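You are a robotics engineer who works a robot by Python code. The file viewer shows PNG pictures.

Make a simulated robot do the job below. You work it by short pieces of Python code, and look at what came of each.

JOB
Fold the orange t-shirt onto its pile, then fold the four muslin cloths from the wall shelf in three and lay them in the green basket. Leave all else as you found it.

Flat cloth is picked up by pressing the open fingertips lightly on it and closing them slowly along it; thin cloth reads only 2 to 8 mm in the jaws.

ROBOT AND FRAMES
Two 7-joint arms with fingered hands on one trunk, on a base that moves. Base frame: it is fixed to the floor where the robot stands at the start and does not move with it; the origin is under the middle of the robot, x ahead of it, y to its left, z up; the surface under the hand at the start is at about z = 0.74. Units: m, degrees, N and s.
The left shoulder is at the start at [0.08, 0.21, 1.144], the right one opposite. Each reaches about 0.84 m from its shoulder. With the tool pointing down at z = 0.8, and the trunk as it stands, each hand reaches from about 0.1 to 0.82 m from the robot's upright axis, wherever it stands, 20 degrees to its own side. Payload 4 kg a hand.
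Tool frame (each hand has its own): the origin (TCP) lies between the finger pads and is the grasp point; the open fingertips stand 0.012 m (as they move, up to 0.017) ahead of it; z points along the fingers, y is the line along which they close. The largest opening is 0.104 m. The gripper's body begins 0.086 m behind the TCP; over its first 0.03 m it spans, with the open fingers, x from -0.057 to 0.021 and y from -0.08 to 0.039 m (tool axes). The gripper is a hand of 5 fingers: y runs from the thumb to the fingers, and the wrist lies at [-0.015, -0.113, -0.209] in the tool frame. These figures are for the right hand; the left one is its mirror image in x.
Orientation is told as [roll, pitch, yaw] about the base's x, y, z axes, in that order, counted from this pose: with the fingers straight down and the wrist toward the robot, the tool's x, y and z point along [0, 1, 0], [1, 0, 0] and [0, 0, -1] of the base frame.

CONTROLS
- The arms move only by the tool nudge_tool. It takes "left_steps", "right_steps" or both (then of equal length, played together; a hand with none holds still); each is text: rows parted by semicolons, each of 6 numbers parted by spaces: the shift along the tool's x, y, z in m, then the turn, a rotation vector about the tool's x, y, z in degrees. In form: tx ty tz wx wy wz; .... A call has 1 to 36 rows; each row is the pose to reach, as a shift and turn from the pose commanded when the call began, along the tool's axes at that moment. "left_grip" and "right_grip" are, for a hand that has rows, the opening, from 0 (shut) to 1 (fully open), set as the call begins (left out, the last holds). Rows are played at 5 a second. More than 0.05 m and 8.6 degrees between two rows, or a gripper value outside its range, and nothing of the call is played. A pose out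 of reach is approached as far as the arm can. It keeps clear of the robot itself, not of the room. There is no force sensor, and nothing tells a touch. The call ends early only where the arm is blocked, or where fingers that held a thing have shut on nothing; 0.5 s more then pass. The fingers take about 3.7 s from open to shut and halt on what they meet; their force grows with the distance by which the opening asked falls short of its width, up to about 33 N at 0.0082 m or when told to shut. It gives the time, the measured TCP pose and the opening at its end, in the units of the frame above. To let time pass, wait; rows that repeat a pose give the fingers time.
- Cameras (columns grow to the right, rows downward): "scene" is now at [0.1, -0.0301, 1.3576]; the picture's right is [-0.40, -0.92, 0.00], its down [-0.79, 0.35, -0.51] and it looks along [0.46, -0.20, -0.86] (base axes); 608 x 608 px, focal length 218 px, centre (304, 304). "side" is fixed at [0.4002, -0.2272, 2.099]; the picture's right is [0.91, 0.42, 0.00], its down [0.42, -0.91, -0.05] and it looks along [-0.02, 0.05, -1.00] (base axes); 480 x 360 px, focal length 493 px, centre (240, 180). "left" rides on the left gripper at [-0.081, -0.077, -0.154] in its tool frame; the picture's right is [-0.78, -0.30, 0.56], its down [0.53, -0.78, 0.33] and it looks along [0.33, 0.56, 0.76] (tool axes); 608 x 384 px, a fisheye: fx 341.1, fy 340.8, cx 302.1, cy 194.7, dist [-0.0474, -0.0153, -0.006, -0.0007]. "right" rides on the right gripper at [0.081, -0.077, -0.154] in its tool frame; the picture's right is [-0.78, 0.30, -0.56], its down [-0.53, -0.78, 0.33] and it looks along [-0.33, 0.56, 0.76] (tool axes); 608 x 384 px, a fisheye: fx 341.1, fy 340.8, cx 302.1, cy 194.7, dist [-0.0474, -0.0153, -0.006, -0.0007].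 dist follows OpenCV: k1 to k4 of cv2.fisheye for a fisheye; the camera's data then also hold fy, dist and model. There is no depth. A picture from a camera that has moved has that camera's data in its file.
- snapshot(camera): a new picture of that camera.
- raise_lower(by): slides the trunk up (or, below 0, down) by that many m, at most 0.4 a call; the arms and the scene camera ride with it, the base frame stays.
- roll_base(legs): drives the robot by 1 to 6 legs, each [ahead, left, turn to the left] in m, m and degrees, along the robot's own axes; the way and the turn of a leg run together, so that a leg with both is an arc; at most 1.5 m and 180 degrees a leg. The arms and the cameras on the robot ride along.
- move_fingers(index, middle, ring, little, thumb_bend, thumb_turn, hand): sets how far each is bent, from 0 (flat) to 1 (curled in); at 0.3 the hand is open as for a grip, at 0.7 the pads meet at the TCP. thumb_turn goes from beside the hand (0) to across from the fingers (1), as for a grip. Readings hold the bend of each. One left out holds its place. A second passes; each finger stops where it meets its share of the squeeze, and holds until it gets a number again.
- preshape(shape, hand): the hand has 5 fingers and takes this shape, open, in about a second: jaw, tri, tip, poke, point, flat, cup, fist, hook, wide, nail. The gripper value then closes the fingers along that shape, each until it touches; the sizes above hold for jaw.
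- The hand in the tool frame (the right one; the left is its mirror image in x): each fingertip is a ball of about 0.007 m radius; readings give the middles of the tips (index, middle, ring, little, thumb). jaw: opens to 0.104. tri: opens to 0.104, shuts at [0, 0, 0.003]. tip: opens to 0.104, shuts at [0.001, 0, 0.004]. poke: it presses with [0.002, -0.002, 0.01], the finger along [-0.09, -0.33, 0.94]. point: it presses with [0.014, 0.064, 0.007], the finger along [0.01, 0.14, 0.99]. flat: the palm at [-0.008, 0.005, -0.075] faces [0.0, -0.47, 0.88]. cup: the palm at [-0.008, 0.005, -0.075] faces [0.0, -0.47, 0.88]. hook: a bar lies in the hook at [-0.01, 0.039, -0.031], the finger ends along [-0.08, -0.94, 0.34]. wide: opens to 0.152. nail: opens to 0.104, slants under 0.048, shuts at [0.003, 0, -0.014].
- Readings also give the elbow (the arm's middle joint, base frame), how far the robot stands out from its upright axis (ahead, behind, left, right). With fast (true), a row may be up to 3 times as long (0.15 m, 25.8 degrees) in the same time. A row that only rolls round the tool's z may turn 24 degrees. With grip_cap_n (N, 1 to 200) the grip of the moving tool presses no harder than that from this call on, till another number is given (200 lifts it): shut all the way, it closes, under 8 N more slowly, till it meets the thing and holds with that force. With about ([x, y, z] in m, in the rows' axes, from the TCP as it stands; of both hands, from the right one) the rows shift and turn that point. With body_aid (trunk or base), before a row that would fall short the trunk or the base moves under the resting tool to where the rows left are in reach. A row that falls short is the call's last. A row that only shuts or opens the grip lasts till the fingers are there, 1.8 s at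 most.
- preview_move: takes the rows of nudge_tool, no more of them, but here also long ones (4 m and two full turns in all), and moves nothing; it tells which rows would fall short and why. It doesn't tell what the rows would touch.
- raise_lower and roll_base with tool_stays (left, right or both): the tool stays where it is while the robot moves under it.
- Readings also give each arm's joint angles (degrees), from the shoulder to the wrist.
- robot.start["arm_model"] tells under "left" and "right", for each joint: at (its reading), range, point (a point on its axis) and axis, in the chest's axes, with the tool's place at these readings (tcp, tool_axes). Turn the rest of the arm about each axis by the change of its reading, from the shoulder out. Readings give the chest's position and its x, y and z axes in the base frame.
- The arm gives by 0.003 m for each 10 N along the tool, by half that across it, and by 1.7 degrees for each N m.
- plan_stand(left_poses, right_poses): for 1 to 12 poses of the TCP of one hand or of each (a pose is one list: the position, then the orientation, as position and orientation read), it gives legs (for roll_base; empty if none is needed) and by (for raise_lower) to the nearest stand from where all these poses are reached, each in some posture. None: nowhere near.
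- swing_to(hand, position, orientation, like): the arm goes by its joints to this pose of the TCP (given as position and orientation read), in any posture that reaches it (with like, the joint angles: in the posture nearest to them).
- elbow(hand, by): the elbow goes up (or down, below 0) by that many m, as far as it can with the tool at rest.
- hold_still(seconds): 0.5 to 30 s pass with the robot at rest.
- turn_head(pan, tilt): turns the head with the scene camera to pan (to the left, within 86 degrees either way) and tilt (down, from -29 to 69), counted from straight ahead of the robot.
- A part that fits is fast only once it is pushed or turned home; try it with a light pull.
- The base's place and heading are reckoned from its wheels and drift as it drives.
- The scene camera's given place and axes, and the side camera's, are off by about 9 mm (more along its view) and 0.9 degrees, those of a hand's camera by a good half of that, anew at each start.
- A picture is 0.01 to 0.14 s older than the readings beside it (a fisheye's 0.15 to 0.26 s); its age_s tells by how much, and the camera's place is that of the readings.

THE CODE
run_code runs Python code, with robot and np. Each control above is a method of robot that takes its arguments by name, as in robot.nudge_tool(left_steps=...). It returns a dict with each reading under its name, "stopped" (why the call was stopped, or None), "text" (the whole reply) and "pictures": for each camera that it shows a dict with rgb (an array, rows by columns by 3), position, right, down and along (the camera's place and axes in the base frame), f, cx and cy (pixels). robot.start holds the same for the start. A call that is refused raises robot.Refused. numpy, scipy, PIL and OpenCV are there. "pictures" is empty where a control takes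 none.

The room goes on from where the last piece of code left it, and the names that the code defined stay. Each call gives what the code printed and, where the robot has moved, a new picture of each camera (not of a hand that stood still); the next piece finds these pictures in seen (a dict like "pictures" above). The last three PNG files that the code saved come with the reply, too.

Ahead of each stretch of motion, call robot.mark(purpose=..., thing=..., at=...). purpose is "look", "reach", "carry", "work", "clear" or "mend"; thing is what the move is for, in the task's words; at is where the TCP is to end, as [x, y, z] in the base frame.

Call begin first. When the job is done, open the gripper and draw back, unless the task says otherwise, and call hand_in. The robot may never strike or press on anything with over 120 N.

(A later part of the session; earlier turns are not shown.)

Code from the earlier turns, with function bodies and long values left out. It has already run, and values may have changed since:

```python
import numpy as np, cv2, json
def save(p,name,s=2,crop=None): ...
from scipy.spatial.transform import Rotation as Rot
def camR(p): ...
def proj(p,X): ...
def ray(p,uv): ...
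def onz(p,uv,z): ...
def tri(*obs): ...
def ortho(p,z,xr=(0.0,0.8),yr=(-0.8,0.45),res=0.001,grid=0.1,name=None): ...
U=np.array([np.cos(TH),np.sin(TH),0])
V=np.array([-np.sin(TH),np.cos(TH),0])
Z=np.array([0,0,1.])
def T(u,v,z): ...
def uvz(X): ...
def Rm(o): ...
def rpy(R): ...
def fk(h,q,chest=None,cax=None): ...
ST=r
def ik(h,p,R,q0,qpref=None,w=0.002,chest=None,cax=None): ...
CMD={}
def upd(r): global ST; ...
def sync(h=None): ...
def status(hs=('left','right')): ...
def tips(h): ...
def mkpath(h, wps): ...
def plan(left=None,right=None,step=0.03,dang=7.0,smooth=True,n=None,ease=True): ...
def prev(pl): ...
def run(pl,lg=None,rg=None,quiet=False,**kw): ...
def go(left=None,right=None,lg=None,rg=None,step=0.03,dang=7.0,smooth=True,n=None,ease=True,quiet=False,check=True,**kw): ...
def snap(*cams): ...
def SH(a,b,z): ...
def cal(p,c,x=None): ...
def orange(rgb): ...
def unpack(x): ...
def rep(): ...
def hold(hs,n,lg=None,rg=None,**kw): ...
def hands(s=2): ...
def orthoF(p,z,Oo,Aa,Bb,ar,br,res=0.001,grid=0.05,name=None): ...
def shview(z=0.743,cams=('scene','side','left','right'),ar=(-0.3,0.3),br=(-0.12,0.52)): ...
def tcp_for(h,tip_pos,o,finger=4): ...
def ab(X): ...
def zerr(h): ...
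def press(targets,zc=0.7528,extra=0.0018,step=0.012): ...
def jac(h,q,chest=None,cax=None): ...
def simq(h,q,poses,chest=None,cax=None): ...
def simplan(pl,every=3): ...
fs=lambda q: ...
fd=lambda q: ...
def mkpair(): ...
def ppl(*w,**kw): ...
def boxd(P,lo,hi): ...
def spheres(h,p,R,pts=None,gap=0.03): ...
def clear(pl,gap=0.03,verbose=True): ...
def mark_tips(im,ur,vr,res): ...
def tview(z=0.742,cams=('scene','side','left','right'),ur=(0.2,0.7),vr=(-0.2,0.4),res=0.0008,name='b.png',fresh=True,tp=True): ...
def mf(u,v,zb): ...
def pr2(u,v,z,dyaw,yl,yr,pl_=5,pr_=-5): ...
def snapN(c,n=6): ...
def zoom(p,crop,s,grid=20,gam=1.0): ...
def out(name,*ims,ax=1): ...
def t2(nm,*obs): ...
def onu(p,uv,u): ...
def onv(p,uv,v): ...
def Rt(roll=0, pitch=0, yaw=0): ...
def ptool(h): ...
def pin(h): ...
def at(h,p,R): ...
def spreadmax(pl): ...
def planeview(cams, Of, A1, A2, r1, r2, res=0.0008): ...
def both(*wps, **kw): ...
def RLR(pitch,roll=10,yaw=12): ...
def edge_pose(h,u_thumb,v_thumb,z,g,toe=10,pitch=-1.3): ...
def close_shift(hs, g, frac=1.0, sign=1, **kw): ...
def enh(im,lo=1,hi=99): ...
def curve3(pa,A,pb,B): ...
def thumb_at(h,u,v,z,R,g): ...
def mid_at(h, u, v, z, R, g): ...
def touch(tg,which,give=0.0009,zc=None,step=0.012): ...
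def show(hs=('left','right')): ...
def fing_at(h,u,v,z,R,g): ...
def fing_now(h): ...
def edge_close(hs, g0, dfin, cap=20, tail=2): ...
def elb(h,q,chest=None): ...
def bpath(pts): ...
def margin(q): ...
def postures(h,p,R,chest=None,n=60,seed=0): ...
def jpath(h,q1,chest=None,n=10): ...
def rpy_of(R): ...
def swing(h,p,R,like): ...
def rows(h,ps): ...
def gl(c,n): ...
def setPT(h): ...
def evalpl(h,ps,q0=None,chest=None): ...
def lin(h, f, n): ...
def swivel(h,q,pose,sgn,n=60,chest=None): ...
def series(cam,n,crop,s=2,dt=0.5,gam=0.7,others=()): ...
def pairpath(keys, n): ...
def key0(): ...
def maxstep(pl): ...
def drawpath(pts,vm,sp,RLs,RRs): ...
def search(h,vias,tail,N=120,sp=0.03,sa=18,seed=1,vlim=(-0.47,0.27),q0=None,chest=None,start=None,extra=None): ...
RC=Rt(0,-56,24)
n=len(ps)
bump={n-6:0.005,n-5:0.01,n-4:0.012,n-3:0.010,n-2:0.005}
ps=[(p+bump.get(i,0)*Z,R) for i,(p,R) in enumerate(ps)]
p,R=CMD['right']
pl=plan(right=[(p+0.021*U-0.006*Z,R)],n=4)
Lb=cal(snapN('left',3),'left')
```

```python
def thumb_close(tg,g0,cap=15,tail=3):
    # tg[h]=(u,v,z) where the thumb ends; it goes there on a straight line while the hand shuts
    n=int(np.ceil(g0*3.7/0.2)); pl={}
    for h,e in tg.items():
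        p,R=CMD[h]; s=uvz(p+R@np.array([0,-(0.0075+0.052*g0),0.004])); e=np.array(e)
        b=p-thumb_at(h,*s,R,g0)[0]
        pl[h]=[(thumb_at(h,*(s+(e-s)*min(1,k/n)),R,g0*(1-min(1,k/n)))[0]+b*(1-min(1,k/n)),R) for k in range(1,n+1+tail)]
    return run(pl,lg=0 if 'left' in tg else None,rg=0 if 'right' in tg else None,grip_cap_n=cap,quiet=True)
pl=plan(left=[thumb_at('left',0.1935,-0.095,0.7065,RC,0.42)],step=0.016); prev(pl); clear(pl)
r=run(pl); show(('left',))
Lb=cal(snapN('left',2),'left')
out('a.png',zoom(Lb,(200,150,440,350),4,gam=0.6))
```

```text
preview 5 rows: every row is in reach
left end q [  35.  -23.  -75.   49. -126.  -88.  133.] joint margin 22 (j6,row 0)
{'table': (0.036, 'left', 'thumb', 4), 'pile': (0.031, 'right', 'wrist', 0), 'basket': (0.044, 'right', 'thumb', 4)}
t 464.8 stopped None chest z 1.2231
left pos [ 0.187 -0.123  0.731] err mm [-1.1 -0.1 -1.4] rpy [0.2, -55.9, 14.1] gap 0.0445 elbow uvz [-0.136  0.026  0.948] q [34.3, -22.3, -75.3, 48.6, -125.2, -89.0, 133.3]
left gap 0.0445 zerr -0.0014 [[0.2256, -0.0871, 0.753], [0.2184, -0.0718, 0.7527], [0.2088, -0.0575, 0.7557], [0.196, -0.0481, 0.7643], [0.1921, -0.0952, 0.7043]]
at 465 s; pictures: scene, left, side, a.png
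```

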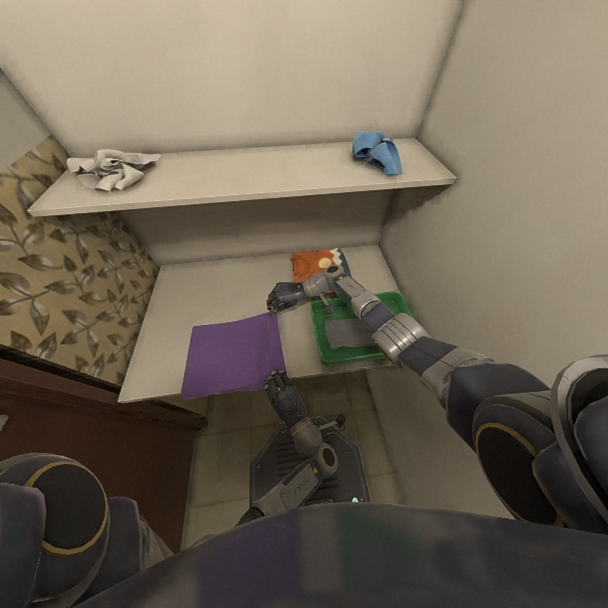

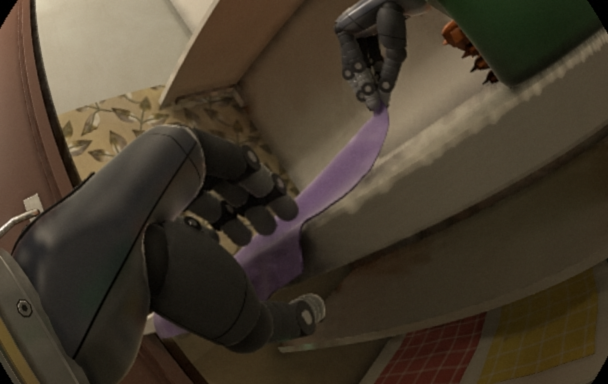

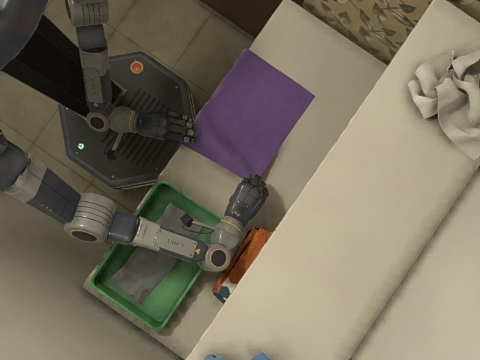

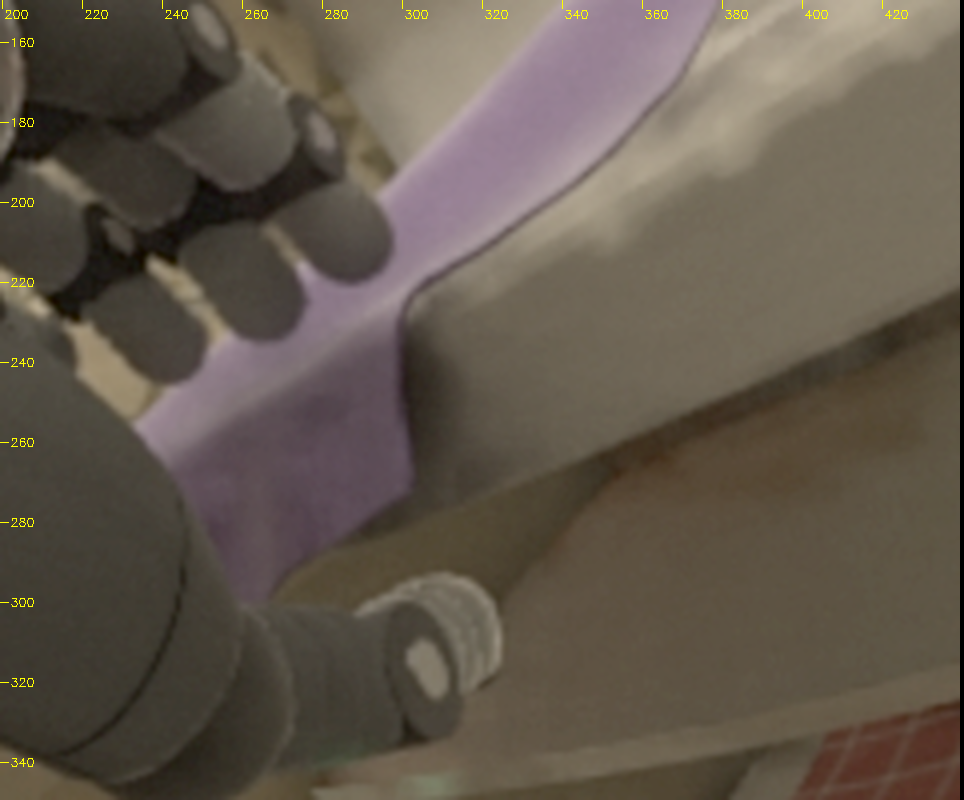

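```python
g0=0.42; n=8
ps=[]
for k in range(1,n+4):
    f=min(1,k/n); g=g0*(1-f)
    ps.append(thumb_at('left',0.196+0.002*max(0,f-0.75)*4,-0.095,0.7065+(0.7465-0.7065)*f,RC,g))
r=run({'left':ps},lg=0,grip_cap_n=15); show(('left',))
Lb=cal(snapN('left',2),'left')
out('a.png',zoom(Lb,(200,150,440,350),4,gam=0.6))
```

```text
t 470.2 stopped None chest z 1.2231
left pos [ 0.18  -0.127  0.753] err mm [-0.9 -0.4 -1.3] rpy [0.1, -55.9, 14.1] gap 0.0 elbow uvz [-0.149  0.034  0.952] q [28.1, -23.9, -71.7, 55.1, -124.5, -88.7, 129.0]
left gap 0.0 zerr -0.0013 [[0.2059, -0.0986, 0.7528], [0.1974, -0.0821, 0.7516], [0.1872, -0.0702, 0.7527], [0.1729, -0.059, 0.7615], [0.1968, -0.0944, 0.7432]]
at 471 s; pictures: scene, left, side, a.png
```

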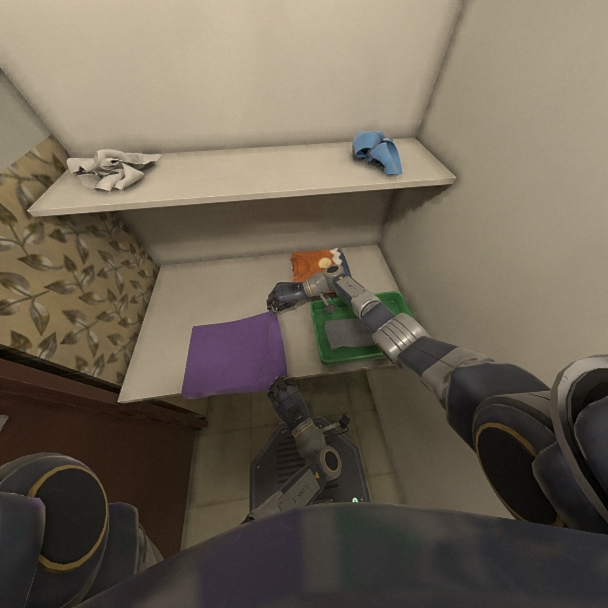

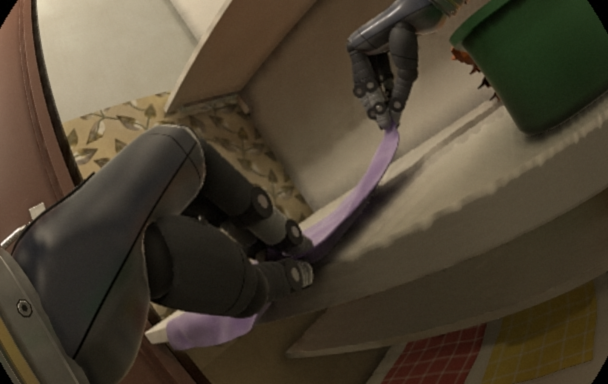

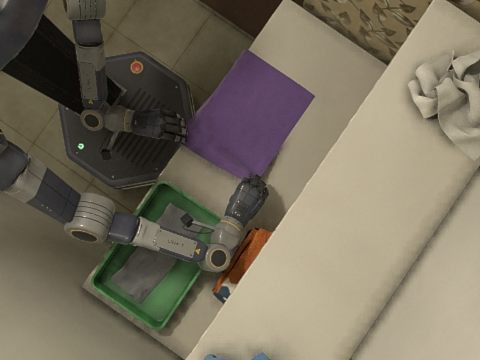

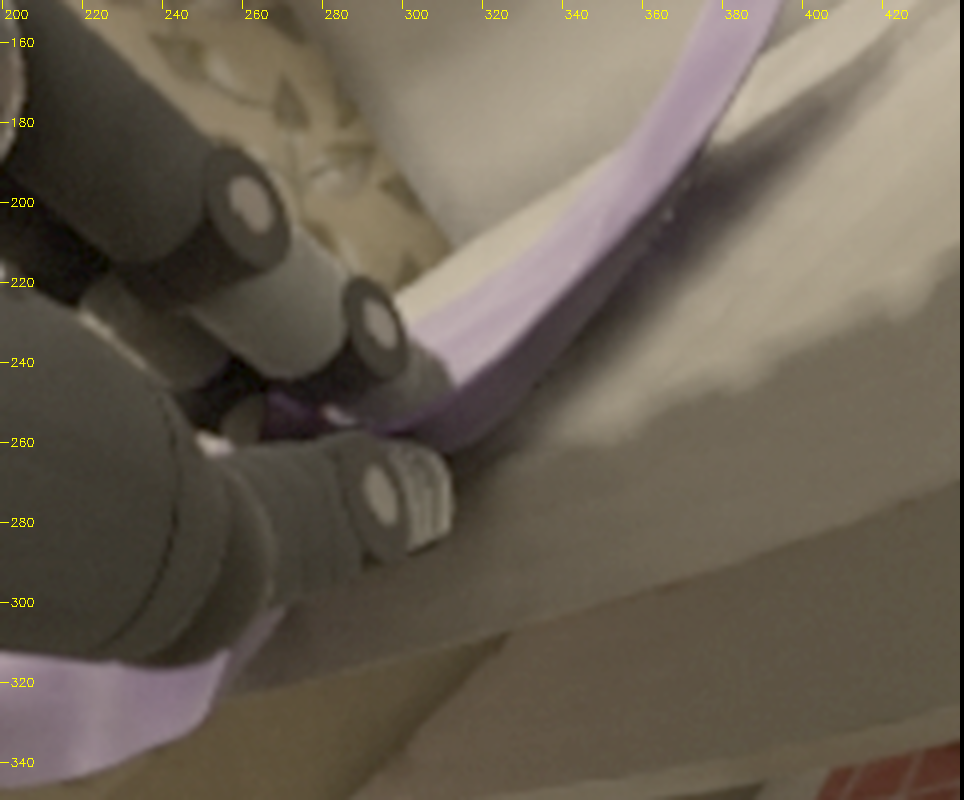

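```python
setPT('left'); setPT('right')
print(uvz(pin('left')),uvz(pin('right')),np.linalg.norm(pin('left')-pin('right')))
hd=lambda d: np.cos(np.radians(d))*U+np.sin(np.radians(d))*V
RLh,RRh=Rt(-30,-18,-10),Rt(14,-20,12)
for um in (0.27,0.32):
  ks=[key0(),(0.2,T(0.31,-0.075,0.815),hd(170)-0.1*Z,0.226,Rt(-4,-50,16),Rt(2,-35,82)),(0.6,T(0.31,-0.03,0.86),hd(130),0.225,Rt(-16,-34,2),Rt(8,-28,47)),(1,T(um,0.02,0.885),V,0.226,RLh,RRh)]
  pl=pairpath(ks,20); print(maxstep(pl)); prev(pl); c=clear(pl)
  for h in ('left','right'):
    qs,es,m=evalpl(h,pl[h]); print(h,round(m),np.round(qs[-1]),es[-1],es[:,1].min(),es[:,1].max())
```

```text
[ 0.199 -0.092  0.748] [ 0.421 -0.086  0.794] 0.22696918496014107
[(np.float64(0.022), np.float64(4.4)), (np.float64(0.016), np.float64(5.4))]
preview 20 rows: left hand would fall short: row 15, 16, 17, 18, 19, 20 (row 15: joint 2, 7 at its end (1 is at the shoulder); short by 0.003 m and 1.0 degrees; another posture of the arm reaches the last pose; with body_aid the robot looks for a place from which the rows are in reach)
left end q [ -99.  -97.   29.  106. -116.  -33.  219.] joint margin -47 (j7,row 19)
right end q [  30.  -27.  -59.  117. -197.   43.  188.] joint margin -33 (j5,row 19)
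{'Lwall': (-0.042, 'left', 'elbow', 17), 'handle': (-0.029, 'left', 'forearm', 19), 'pile': (0.04, 'right', 'wrist', 0), 'basket': (0.048, 'right', 'thumb', 0)}
left -47 [ -99.  -97.   29.  106. -116.  -33.  219.] [0.012 0.369 1.279] 0.05285918446946623 0.3763780072221079
right -33 [  30.  -27.  -59.  117. -197.   43.  188.] [-0.164 -0.283  0.961] -0.4028025197546207 -0.2829742908193277
[(np.float64(0.022), np.float64(4.4)), (np.float64(0.009), np.float64(5.4))]
preview 20 rows: every row is in reach
left end q [-72. -50.  75. 100. -80.  42. 149.] joint margin 13 (j2,row 11)
right end q [  23.   -5.  -58.  111. -194.   50.  206.] joint margin -34 (j7,row 19)
{'Lwall': (0.04, 'left', 'elbow', 19), 'handle': (0.001, 'left', 'forearm', 19), 'pile': (0.04, 'right', 'wrist', 0), 'basket': (0.048, 'right', 'thumb', 0)}
left 13 [-72. -50.  75. 100. -80.  42. 149.] [-0.115  0.294  1.034] 0.05285918446946623 0.2938041368779302
right -34 [  23.   -5.  -58.  111. -194.   50.  206.] [-0.072 -0.344  0.926] -0.4027758996614196 -0.34244312445949104
at 474 s; pictures: scene, side
```

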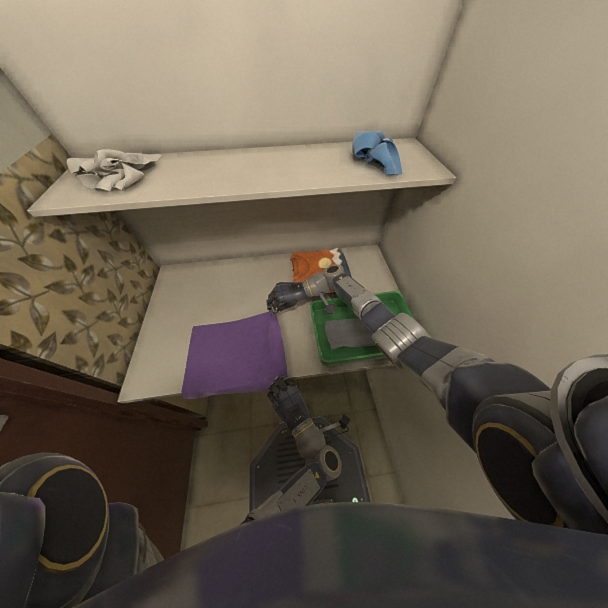

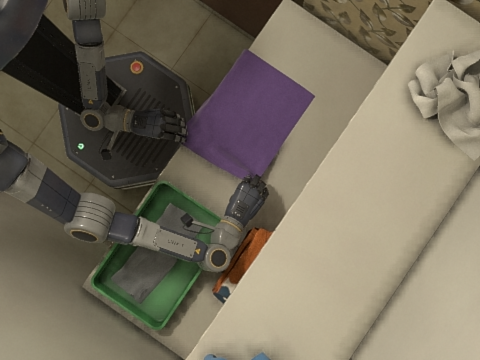

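```python
def pairsearch(keys,n,h,N=100,sa=16,chest=None,q0=None,extra=None,seed=0,vlim=(-0.47,0.24),final=0.5):
    rs=np.random.RandomState(seed); best=[]; j=4 if h=='left' else 5
    cur=np.zeros((len(keys)-1,3)); cb=-1e9
    for i in range(N):
        loc=i>=N*0.55
        x=(cur if loc else 0)+(0.4 if loc else 1)*rs.randn(len(keys)-1,3)*sa*(i>0)*np.r_[[1]*(len(keys)-2),final][:,None]
        kk=[keys[0]]
        for k,xx in zip(keys[1:],x):
            k=list(k); k[j]=Rot.from_rotvec(np.radians(xx)).as_matrix()@k[j]; kk.append(tuple(k))
        ps=pairpath(kk,n)[h]
        qs,es,m=evalpl(h,ps,q0,chest)
        if extra:
            for ps2,ch_ in extra:
                q2,e2,m2=evalpl(h,ps2,qs[-1],ch_); qs=list(qs)+list(q2); es=np.vstack([es,e2]); m=min(m,m2)
        dq=np.abs(np.diff(np.array(qs[:n]),axis=0)).max()
        viol=max(0,vlim[0]-es[:,1].min())+max(0,es[:,1].max()-vlim[1])
        c=min(m,25)-1000*viol-0.25*np.linalg.norm(x)-max(0,dq-18)
        best.append((c,m,dq,x,kk,qs,es))
        if c>cb: cb=c; cur=x
    best.sort(key=lambda b:-b[0])
    b=best[0]; print(h,round(b[0],1),'margin',round(b[1]),'dq',round(b[2]),np.round(b[3]).tolist(),np.round(b[5][n-1]),np.round(b[5][-1]),'ev',b[6][:,1].min().round(3),b[6][:,1].max().round(3))
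    return b[4]
up=0.21; chU=np.array(ST['chest position'])+up*Z
k0=key0(); k0=(0,k0[1]+up*Z)+k0[2:]
RLh,RRh=Rt(-25,-42,-20),Rt(10,-46,15)
ks=[k0,(0.33,T(0.30,-0.06,1.03),hd(158)-0.05*Z,0.225,Rt(-8,-50,10),Rt(3,-40,70)),(0.66,T(0.26,-0.01,1.06),hd(120),0.225,Rt(-17,-45,-5),Rt(7,-43,40)),(1,T(0.19,0.02,1.055),V,0.226,RLh,RRh)]
chD=np.array(ST['chest position'])+0.04*Z
pl2=drawpath([(0.19,0.885),(0.25,0.87),(0.32,0.85),(0.39,0.83),(0.47,0.81),(0.43,0.83),(0.37,0.82),(0.31,0.775)],0.02,0.226,RLh,RRh)
for h in ('left','right'):
    kk=pairsearch(ks,18,h,N=110,chest=chU,extra=[(pl2[h],chD)])
    ks=kk
```

```text
left 10.7 margin 19 dq 17 [[8.0, 4.0, -8.0], [23.0, 11.0, 9.0], [-9.0, -4.0, 8.0]] [ -5. -22.  42.  87. -71.  83.  93.] [ -10.   16.   66.   53. -117.   92.   78.] ev -0.01 0.156
right -2.2 margin -2 dq 10 [[0.0, 0.0, 0.0], [0.0, 0.0, 0.0], [0.0, 0.0, 0.0]] [ 51. -68. -18. 103. -73.  54.  35.] [ 64. -38. -34.  74. -70.  45.  34.] ev -0.383 -0.144
at 474 s; pictures: none, as the robot has not moved
```

```python
ksL=ks
for sd in (1,2):
    kk=pairsearch(ksL,18,'right',N=120,sa=24,chest=chU,extra=[(pl2['right'],chD)],seed=sd,final=0.35)
    if sd==1: k1=kk
    else: k2=kk
```

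```text
right -2.2 margin -2 dq 10 [[0.0, 0.0, 0.0], [0.0, 0.0, 0.0], [0.0, 0.0, 0.0]] [ 51. -68. -18. 103. -73.  54.  35.] [ 64. -38. -34.  74. -70.  45.  34.] ev -0.383 -0.144
right -2.2 margin -2 dq 10 [[0.0, 0.0, 0.0], [0.0, 0.0, 0.0], [0.0, 0.0, 0.0]] [ 51. -68. -18. 103. -73.  54.  35.] [ 64. -38. -34.  74. -70.  45.  34.] ev -0.383 -0.144
at 474 s; pictures: none, as the robot has not moved
```

```python
Dc=cal(snapN('side',4),'side')
im=planeview([Dc],T(0,0,0.0),U,V,(-0.9,0.3),(-0.7,0.5),0.002)
out('a.png',*im)
RLh,RRh=Rt(-25,-42,-20),Rt(10,-46,15)
ks=[k0,(0.33,T(0.31,-0.06,1.03),hd(158)-0.05*Z,0.225,Rt(-8,-50,10),Rt(3,-40,70)),(0.66,T(0.305,-0.01,1.06),hd(120),0.225,Rt(-17,-45,-5),Rt(7,-43,40)),(1,T(0.29,0.02,1.055),V,0.226,RLh,RRh)]
chD=np.array(ST['chest position'])-0.10*U
pl2=drawpath([(0.19,0.845),(0.25,0.84),(0.32,0.83),(0.39,0.82),(0.47,0.81),(0.43,0.83),(0.37,0.82),(0.31,0.775)],0.02,0.226,RLh,RRh)
for h in ('left','right'):
    ks=pairsearch(ks,18,h,N=100,chest=chU,extra=[(pl2[h],chD)])
```

```text
left -77.4 margin -62 dq 22 [[29.0, 8.0, -20.0], [18.0, 20.0, 9.0], [-3.0, -2.0, 7.0]] [ 54.  -4. -14.  84. -94.  82. 100.] [ 15.  74. -14. -60. -61.  87.  36.] ev -0.073 0.208
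right 18.4 margin 27 dq 8 [[13.0, 3.0, 1.0], [-2.0, -10.0, 3.0], [1.0, 13.0, 14.0]] [  41.  -36.  -33.  110. -125.   38.  109.] [-75.  -9.  42.  75.  58.  23. -40.] ev -0.388 -0.238
at 476 s; pictures: a.png
```

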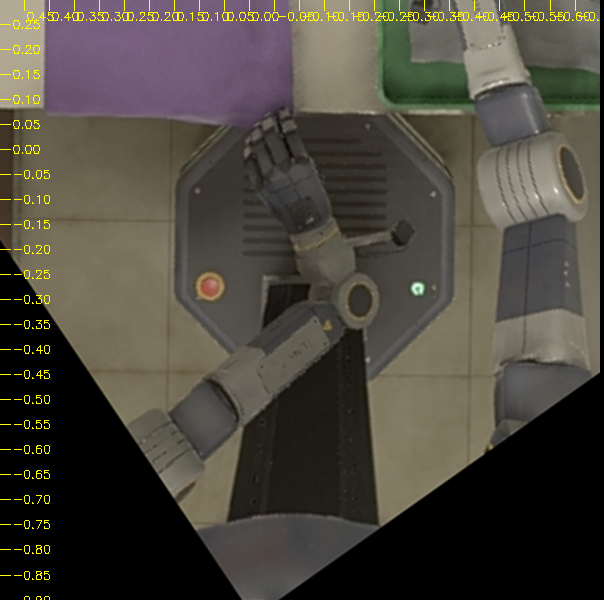

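```python
ks=[k0,(0.33,T(0.31,-0.06,1.03),hd(158)-0.05*Z,0.225,Rt(-8,-50,10),Rt(3,-40,70)),(0.66,T(0.305,-0.01,1.06),hd(120),0.225,Rt(-17,-45,-5),Rt(7,-43,40)),(1,T(0.29,0.02,1.07),V,0.226,RLh,RRh)]
chD=np.array(ST['chest position'])-0.10*U-0.045*Z
pl2=drawpath([(0.19,0.815),(0.25,0.81),(0.32,0.805),(0.39,0.80),(0.47,0.80),(0.43,0.83),(0.37,0.82),(0.31,0.775)],0.02,0.226,RLh,RRh)
for h in ('left','right'):
    ks=pairsearch(ks,18,h,N=110,chest=chU,extra=[(pl2[h],chD)])
```

```text
left -87.5 margin -79 dq 19 [[-7.0, -1.0, -8.0], [17.0, 10.0, 4.0], [-4.0, -7.0, -7.0]] [-81. -23.  94.  75. -63.  75.  92.] [-185.  -75.  142.  -72.  -32.  104.   48.] ev 0.05 0.242
right 19.1 margin 29 dq 10 [[3.0, 2.0, -5.0], [-1.0, 5.0, -21.0], [-4.0, 3.0, 2.0]] [   8.  -33.  -28.  108. -124.   -4.  113.] [ -40.  -27.   41.   90. -125.   16.  109.] ev -0.432 -0.24
at 476 s; pictures: none, as the robot has not moved
```

```python
RLh,RRh=Rt(-19,-42,-13),Rt(10,-46,15)
ks=[k0,(0.33,T(0.305,-0.065,1.03),hd(158)-0.05*Z,0.225,Rt(-6,-50,12),Rt(3,-40,70)),(0.66,T(0.29,-0.025,1.06),hd(120),0.225,Rt(-13,-45,0),Rt(7,-43,40)),(1,T(0.27,0.0,1.07),V,0.226,RLh,RRh)]
chD=np.array(ST['chest position'])-0.08*U-0.03*Z
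pl2=drawpath([(0.19,0.83),(0.25,0.82),(0.32,0.81),(0.39,0.80),(0.47,0.80),(0.43,0.83),(0.37,0.82),(0.31,0.775)],0.0,0.226,RLh,RRh)
for h in ('left','right'):
    ks=pairsearch(ks,18,h,N=110,chest=chU,extra=[(pl2[h],chD)])
```

```text
left 16.3 margin 24 dq 16 [[8.0, 13.0, -21.0], [-1.0, 14.0, -7.0], [5.0, -2.0, 1.0]] [-31. -26.  43. 102. -80.  46.  99.] [ -40.   15.   78.   72. -110.   70.   93.] ev 0.026 0.143
right 9.7 margin 16 dq 9 [[-1.0, -11.0, -8.0], [-16.0, -1.0, 6.0], [-0.0, 9.0, -2.0]] [  36.  -50.  -32.  113. -100.   16.   77.] [-40. -13.  13.  86.  54.  16. -41.] ev -0.391 -0.22
at 476 s; pictures: none, as the robot has not moved
```

```python
robot.mark(purpose='work',thing='purple muslin cloth',at=list(map(float,T(0.19,-0.113,0.83))))
r=robot.raise_lower(by=up); upd(r); sync(); status()
ks[0]=key0()
pl=pairpath(ks,20); print(maxstep(pl)); prev(pl); c=clear(pl)
for h in ('left','right'):
    qs,es,m=evalpl(h,pl[h]); print(h,round(m),np.round(qs[-1]),es[-1],es[:,1].min(),es[:,1].max())
```

```text
t 479.6 stopped None chest z 1.4327
left pos [ 0.18  -0.128  0.962] err mm [0. 0. 0.] rpy [0.1, -55.9, 14.1] gap 0.0 elbow uvz [-0.15   0.031  1.162] q [28.7, -24.5, -71.2, 54.9, -125.7, -88.3, 129.5]
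right pos [ 0.398 -0.157  1.008] err mm [0. 0. 0.] rpy [0.0, -35.9, 84.5] gap 0.0 elbow uvz [ 0.173 -0.369  1.212] q [3.5, 45.7, -36.5, 25.2, -75.6, 76.4, 69.9]
[(np.float64(0.023), np.float64(6.9)), (np.float64(0.015), np.float64(5.9))]
preview 20 rows: left hand would fall short: row 16, 17, 18, 19, 20 (row 16: joint 2, 7 at its end (1 is at the shoulder); short by 0.009 m and 3.0 degrees; another posture of the arm reaches the last pose; with body_aid the robot looks for a place from which the rows are in reach)
left end q [ -79.  -73.   29.  104. -122.  -38.  179.] joint margin -7 (j2,row 19)
right end q [  26.  -41.  -40.  109. -132.    9.  113.] joint margin 25 (j2,row 19)
{'Lwall': (-0.028, 'left', 'elbow', 19), 'shelf': (0.032, 'right', 'wrist', 0)}
left -7 [ -79.  -73.   29.  104. -122.  -38.  179.] [-0.089  0.362  1.364] 0.05891668194955393 0.3624094139640643
right 25 [  26.  -41.  -40.  109. -132.    9.  113.] [-0.22  -0.264  1.215] -0.3893148964180549 -0.2643556943727012
at 480 s; pictures: scene, right, left, side
```

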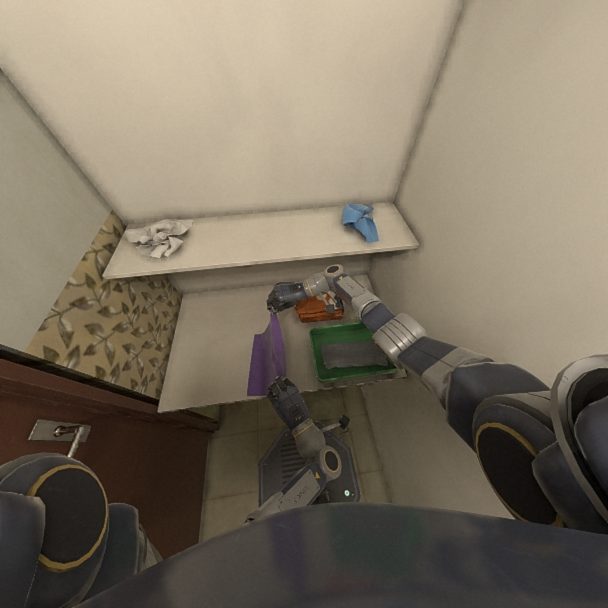

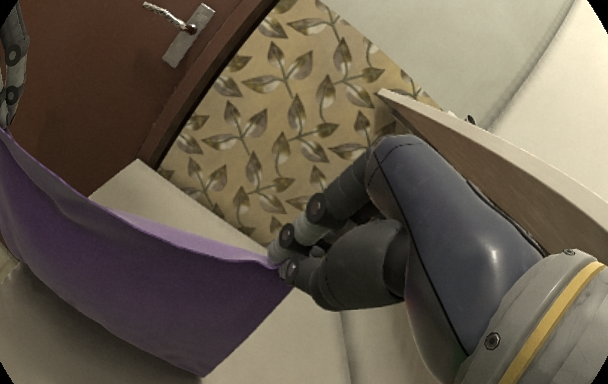

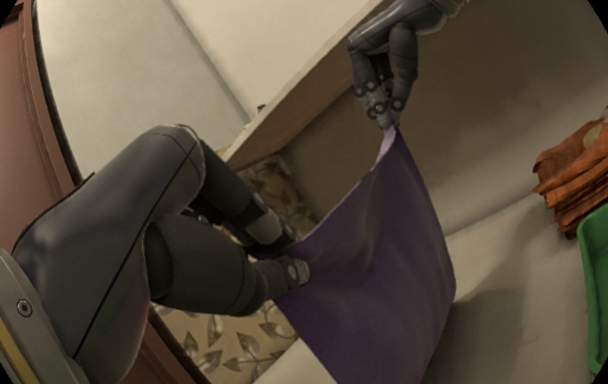

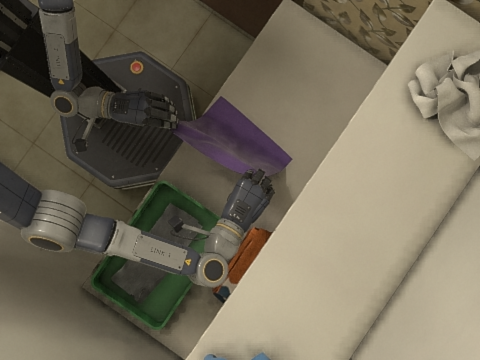

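```python
def pairsearch2(keys,n,h,N=100,sa=16,chest=None,q0=None,extra=None,seed=0,vlim=(-0.47,0.24),final=0.5,bend=20,wdev=0.15,x0=None):
    rs=np.random.RandomState(seed); best=[]; j=4 if h=='left' else 5
    cur=np.zeros((len(keys)-1,3)) if x0 is None else np.array(x0,float); cb=-1e9
    for i in range(N):
        sc=1 if i<N*0.4 else 0.5 if i<N*0.75 else 0.25
        x=cur+sc*rs.randn(len(keys)-1,3)*sa*(i>0)*np.r_[[1]*(len(keys)-2),final][:,None]
        kk=[keys[0]]
        for k,xx in zip(keys[1:],x):
            k=list(k); k[j]=Rot.from_rotvec(np.radians(xx)).as_matrix()@k[j]; kk.append(tuple(k))
        pp=pairpath(kk,n); ps=pp[h]
        qs,es,m=evalpl(h,ps,q0,chest); b6=np.abs(np.array(qs)[:,5]).min()
        if extra:
            for ps2,ch_ in extra:
                q2,e2,m2=evalpl(h,ps2,qs[-1],ch_); qs=list(qs)+list(q2); es=np.vstack([es,e2]); m=min(m,m2)
        viol=max(0,vlim[0]-es[:,1].min())+max(0,es[:,1].max()-vlim[1])
        c=min(m,22)-600*viol-wdev*np.linalg.norm(x)-1.5*max(0,bend-b6)-3*max(0,maxstep({h:ps})[0][1]-8.2)
        best.append((c,m,b6,x,kk,qs,es))
        if c>cb: cb=c; cur=x
    best.sort(key=lambda b:-b[0])
    b=best[0]; print(h,round(b[0],1),'margin',round(b[1]),'minbend',round(b[2]),np.round(b[3]).tolist(),np.round(b[5][n-1]),np.round(b[5][-1]),'ev',b[6][:,1].min().round(3),b[6][:,1].max().round(3))
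    return b[4]
ksR=ks
def mk(RLs):
    return [key0()]+[k[:4]+(R_,k[5]) for k,R_ in zip(ksR[1:],RLs)]
chD=np.array(ST['chest position'])-0.08*U-0.24*Z
for RLs in ([Rt(0,-15,28),Rt(-5,10,10),Rt(-22,0,-10)],):
    kk=mk(RLs)
    qs,es,m=evalpl('left',pairpath(kk,24)['left'])
    for k in range(0,24,2): print(np.round(qs[k]),es[k])
    pl2=drawpath([(0.19,0.83),(0.25,0.82),(0.32,0.81),(0.39,0.80),(0.47,0.80),(0.43,0.83),(0.37,0.82),(0.31,0.775)],0.0,0.226,Rt(-20,-10,-12),RRh)
    kL=pairsearch2(kk,24,'left',N=120,extra=[(pl2['left'],chD)])
```

```text
[  23.  -26.  -66.   62. -123.  -84.  126.] [-0.162  0.039  1.167]
[  16.  -31.  -57.   77. -118.  -75.  117.] [-0.19   0.047  1.182]
[  16.  -37.  -52.   91. -110.  -64.  106.] [-0.216  0.04   1.202]
[ 21. -44. -49. 105. -96. -54.  87.] [-0.235  0.015  1.224]
[ 29. -47. -47. 116. -74. -48.  59.] [-0.233 -0.021  1.237]
[ 35. -40. -45. 125. -45. -58.  29.] [-0.202 -0.029  1.213]
[ 41. -27. -41. 128. -22. -75.  10.] [-0.147 -0.01   1.171]
[ 47. -15. -37. 126.  -5. -87.  -1.] [-0.1    0.017  1.147]
[ 51.  -9. -33. 124.   9. -91.  -9.] [-0.076  0.034  1.139]
[ 55.  -6. -29. 121.  20. -93. -16.] [-0.062  0.044  1.136]
[ 57.  -3. -26. 117.  30. -93. -22.] [-0.053  0.053  1.134]
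[ 59.  -1. -25. 113.  37. -94. -27.] [-0.045  0.062  1.133]
left 19.2 margin 19 minbend 48 [[0.0, 0.0, 0.0], [0.0, 0.0, 0.0], [0.0, 0.0, 0.0]] [ 60.   0. -24. 112.  40. -94. -28.] [ 46.  21. -45.  79.  53. -60. -28.] ev -0.03 0.215
at 480 s; pictures: none, as the robot has not moved
```

```python
RRh=Rt(6,-60,16)
kk=[kL[0]]+[k[:5]+(R_,) for k,R_ in zip(kL[1:],[Rt(2,-50,72),Rt(4,-58,44),RRh])]
pl2=drawpath([(0.19,0.83),(0.25,0.82),(0.32,0.81),(0.39,0.80),(0.47,0.80),(0.43,0.83),(0.37,0.82),(0.31,0.78)],0.0,0.226,Rt(-20,-10,-12),RRh)
kB=pairsearch2(kk,24,'right',N=80,extra=[(pl2['right'],chD)])
pl=pairpath(kB,24); print(maxstep(pl)); prev(pl); c=clear(pl)
```

```text
right 15.4 margin 22 minbend 33 [[-2.0, 2.0, -24.0], [23.0, -7.0, -25.0], [6.0, 5.0, -11.0]] [ 30. -44. -41.  92. -16.  33.  -3.] [ 56. -24. -46.  75. -41.  40.  21.] ev -0.39 -0.239
[(np.float64(0.019), np.float64(5.5)), (np.float64(0.013), np.float64(7.9))]
preview 24 rows: every row is in reach
left end q [ 60.   0. -24. 112.  40. -94. -28.] joint margin 19 (j4,row 12)
right end q [ 30. -44. -41.  92. -16.  33.  -3.] joint margin 22 (j2,row 23)
{'shelf': (0.033, 'right', 'wrist', 0)}
at 481 s; pictures: scene, side
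```

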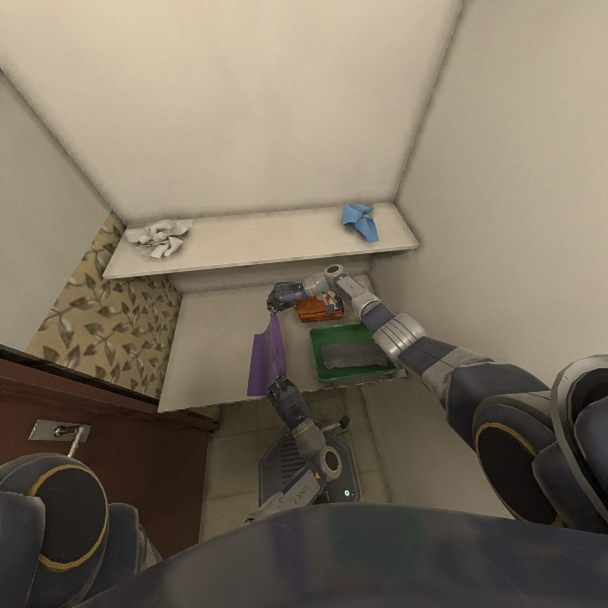

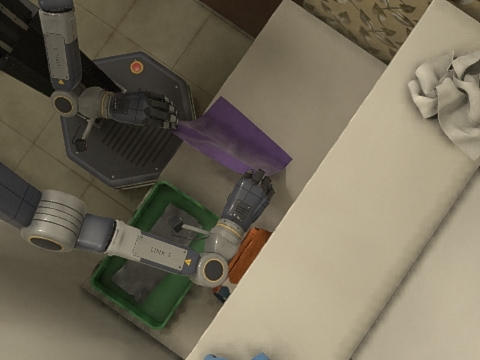

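```python
r=run(pl)
if r:
    r=robot.roll_base(legs=[[-0.08,0,0]]); upd(r); sync(); status(); print(ST['robot x, y, heading'],ST['stopped'])
    print(uvz(pin('left')),uvz(pin('right')))
hands()
```

```text
t 487.0 stopped None chest z 1.4327
left pos [0.29  0.065 1.075] err mm [0.3 0.8 0.5] rpy [-21.9, -0.1, -19.7] gap 0.0 elbow uvz [-0.043  0.066  1.133] q [48.8, 0.2, -13.3, 111.9, 39.8, -94.5, -28.2]
right pos [ 0.245 -0.154  1.072] err mm [ 0.9  1.  -1.4] rpy [17.1, -55.1, -13.8] gap 0.0 elbow uvz [-0.22  -0.271  1.212] q [24.2, -39.8, -41.3, 91.9, -2.6, 33.1, -13.0]
t 488.8 stopped None chest z 1.4328
left pos [0.208 0.079 1.077] err mm [0. 0. 0.] rpy [-21.8, -0.3, -19.7] gap 0.0 elbow uvz [-0.124  0.066  1.133] q [48.9, 0.2, -13.3, 111.9, 39.9, -94.6, -28.2]
right pos [ 0.163 -0.14   1.073] err mm [0. 0. 0.] rpy [17.1, -55.2, -13.8] gap 0.0 elbow uvz [-0.301 -0.271  1.212] q [24.2, -39.8, -41.3, 91.9, -2.6, 33.1, -13.0]
[-0.2079, -0.1034, -10.1] None
[0.187 0.114 1.072] [ 0.188 -0.112  1.07 ]
at 489 s; pictures: scene, right, left, side, a.png
```

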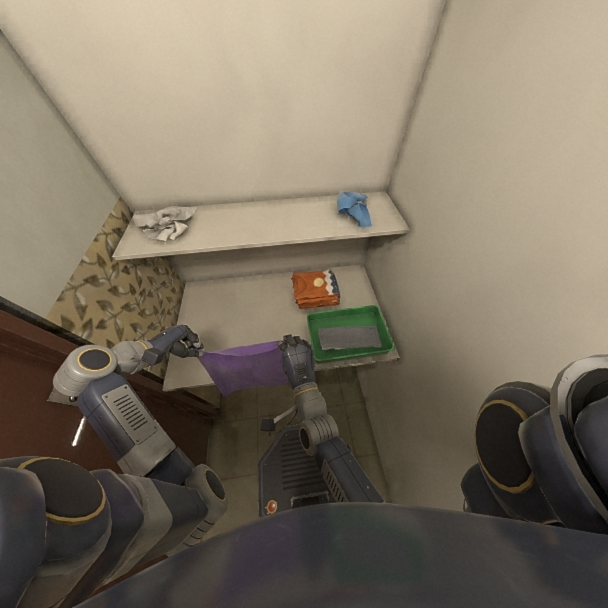

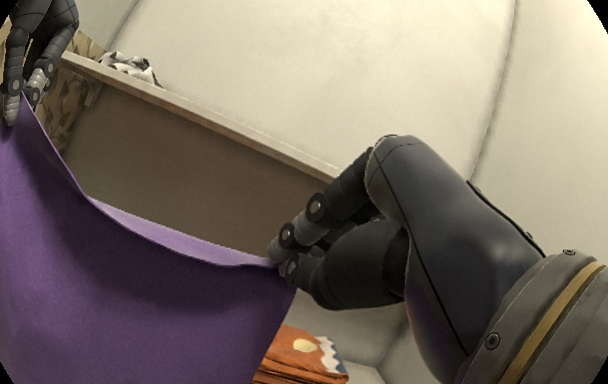

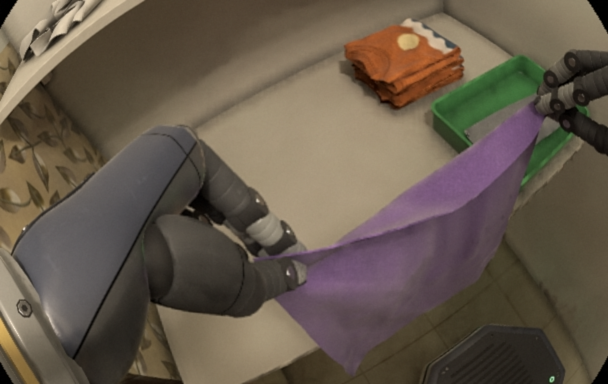

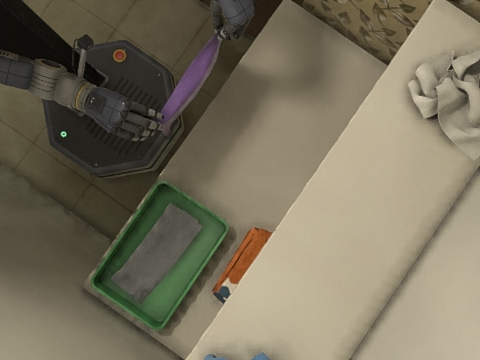

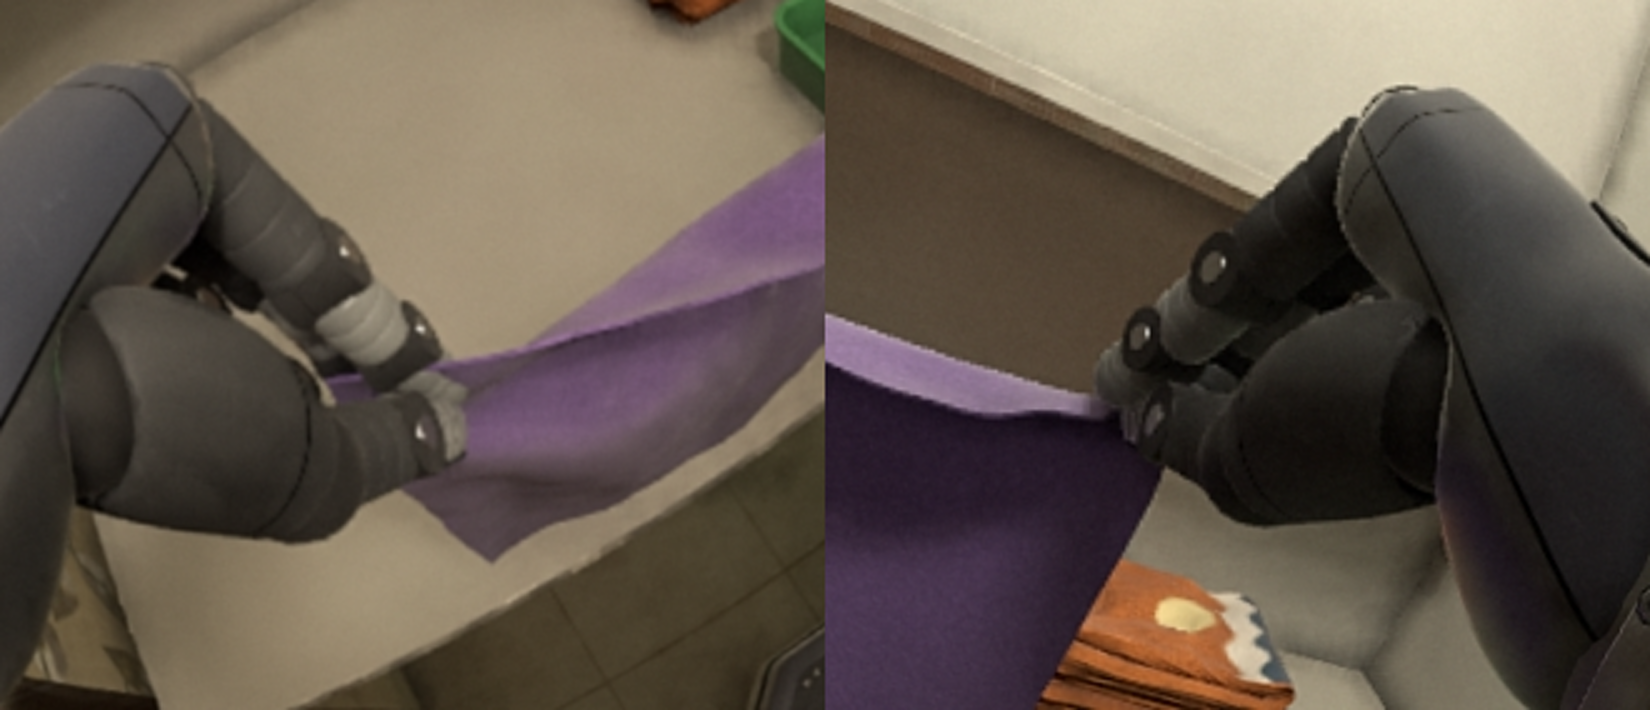

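```python
print(ST['left_fingertips'],ST['left_bend'],ST['right_fingertips'])
P,ims=series('left',4,(230,200,420,384),2,gam=0.7)
print([round(t,1) for t,_ in P])
out('a.png',*ims)
out('b.png',zoom(P[-1][1][0],(230,210,350,310),8,gam=0.6))
```

```text
[[-0.002, 0.0021, 0.0037], [0.0093, 0.002, 0.0053], [0.0272, -0.0007, -0.0002], [0.0433, 0.0018, -0.0122], [0.0024, -0.0077, 0.0029]] [0.7, 0.71, 0.72, 0.72, 0.7, 1.0] [[0.0085, 0.0001, 0.0029], [-0.0113, 0.0033, 0.0061], [-0.027, -0.0003, 0.0004], [-0.0433, 0.0007, -0.0122], [-0.0018, -0.0044, 0.0027]]
[492.1, 492.9, 493.7, 494.5]
at 495 s; pictures: scene, side, a.png, b.png
```

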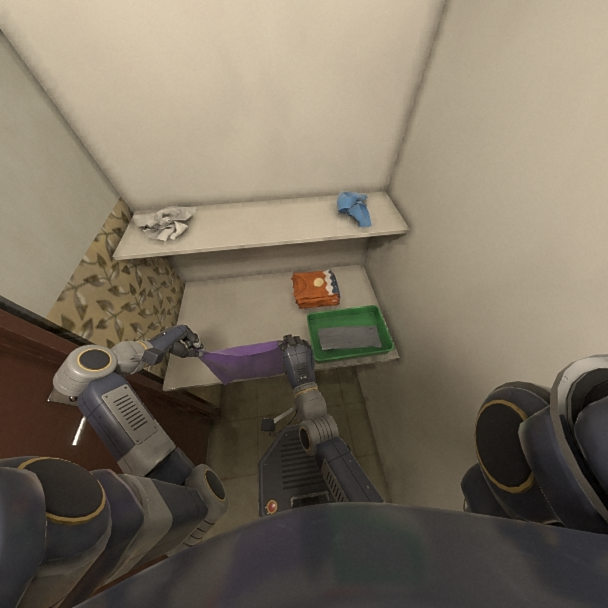

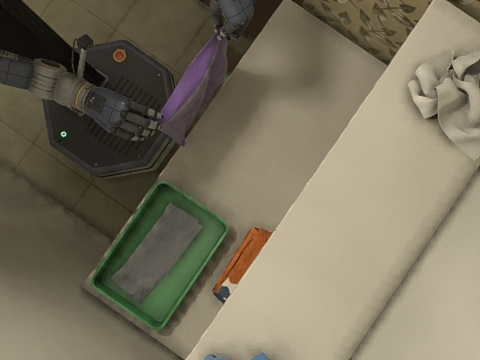

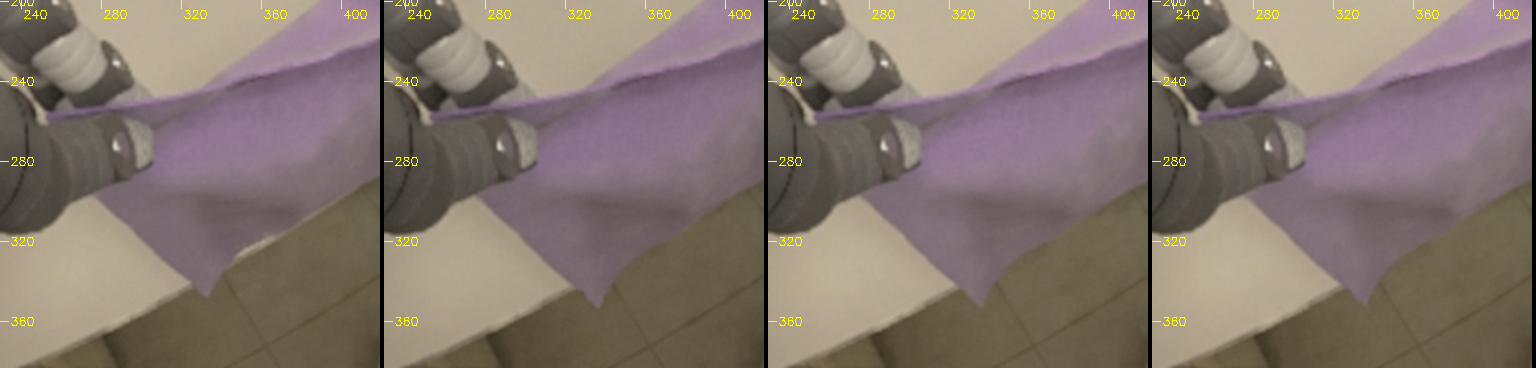

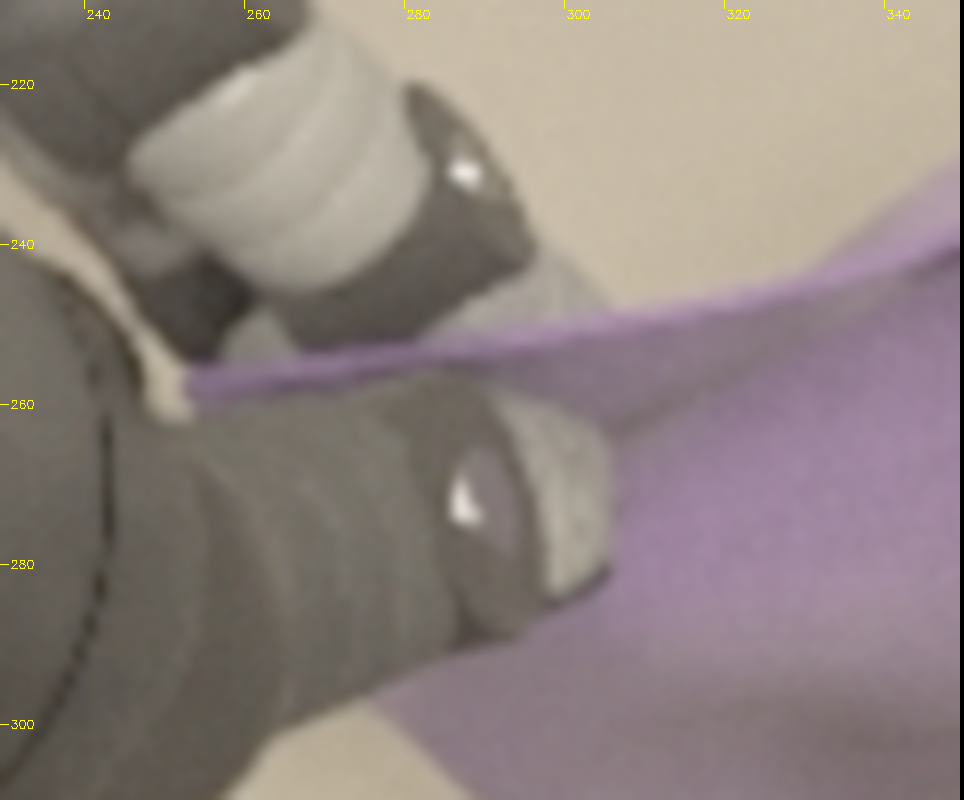

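```python
RLw_,RRw_=Rt(-20,-6,-12),Rt(12,-55,4)
ks=[key0(),(1,T(0.15,0.0,1.066),V,0.227,RLw_,RRw_)]
pl=pairpath(ks,6); print(maxstep(pl)); prev(pl); c=clear(pl)
r=run(pl)
r=robot.raise_lower(by=-0.24); upd(r); sync(); status()
hands()
```

```text
[(np.float64(0.007), np.float64(1.2)), (np.float64(0.007), np.float64(1.0))]
preview 6 rows: every row is in reach
left end q [ 53. -10.  -8. 117.  45. -95. -42.] joint margin 20 (j6,row 0)
right end q [ 15. -44. -35.  95.  -5.  35. -12.] joint margin 22 (j2,row 5)
{}
t 496.5 stopped None chest z 1.4327
left pos [0.174 0.084 1.07 ] err mm [ 2.4 -0.6 -1.2] rpy [-20.1, -5.7, -21.5] gap 0.0 elbow uvz [-0.152  0.024  1.14 ] q [52.7, -9.6, -7.7, 116.9, 44.4, -94.4, -42.0]
right pos [ 0.129 -0.136  1.069] err mm [ 2.8 -0.9 -0. ] rpy [11.8, -55.0, -5.7] gap 0.0 elbow uvz [-0.323 -0.296  1.226] q [15.4, -43.4, -35.2, 94.9, -5.0, 34.6, -12.3]
t 500.0 stopped None chest z 1.1927
left pos [0.174 0.084 0.831] err mm [0. 0. 0.] rpy [-20.1, -5.6, -21.5] gap 0.0 elbow uvz [-0.151  0.024  0.9  ] q [52.8, -9.4, -7.7, 117.2, 44.4, -94.6, -41.7]
right pos [ 0.128 -0.136  0.829] err mm [0. 0. 0.] rpy [11.9, -55.0, -5.8] gap 0.0 elbow uvz [-0.323 -0.296  0.986] q [15.2, -43.4, -35.2, 94.8, -4.7, 34.7, -12.6]
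at 500 s; pictures: scene, right, left, side, a.png
```

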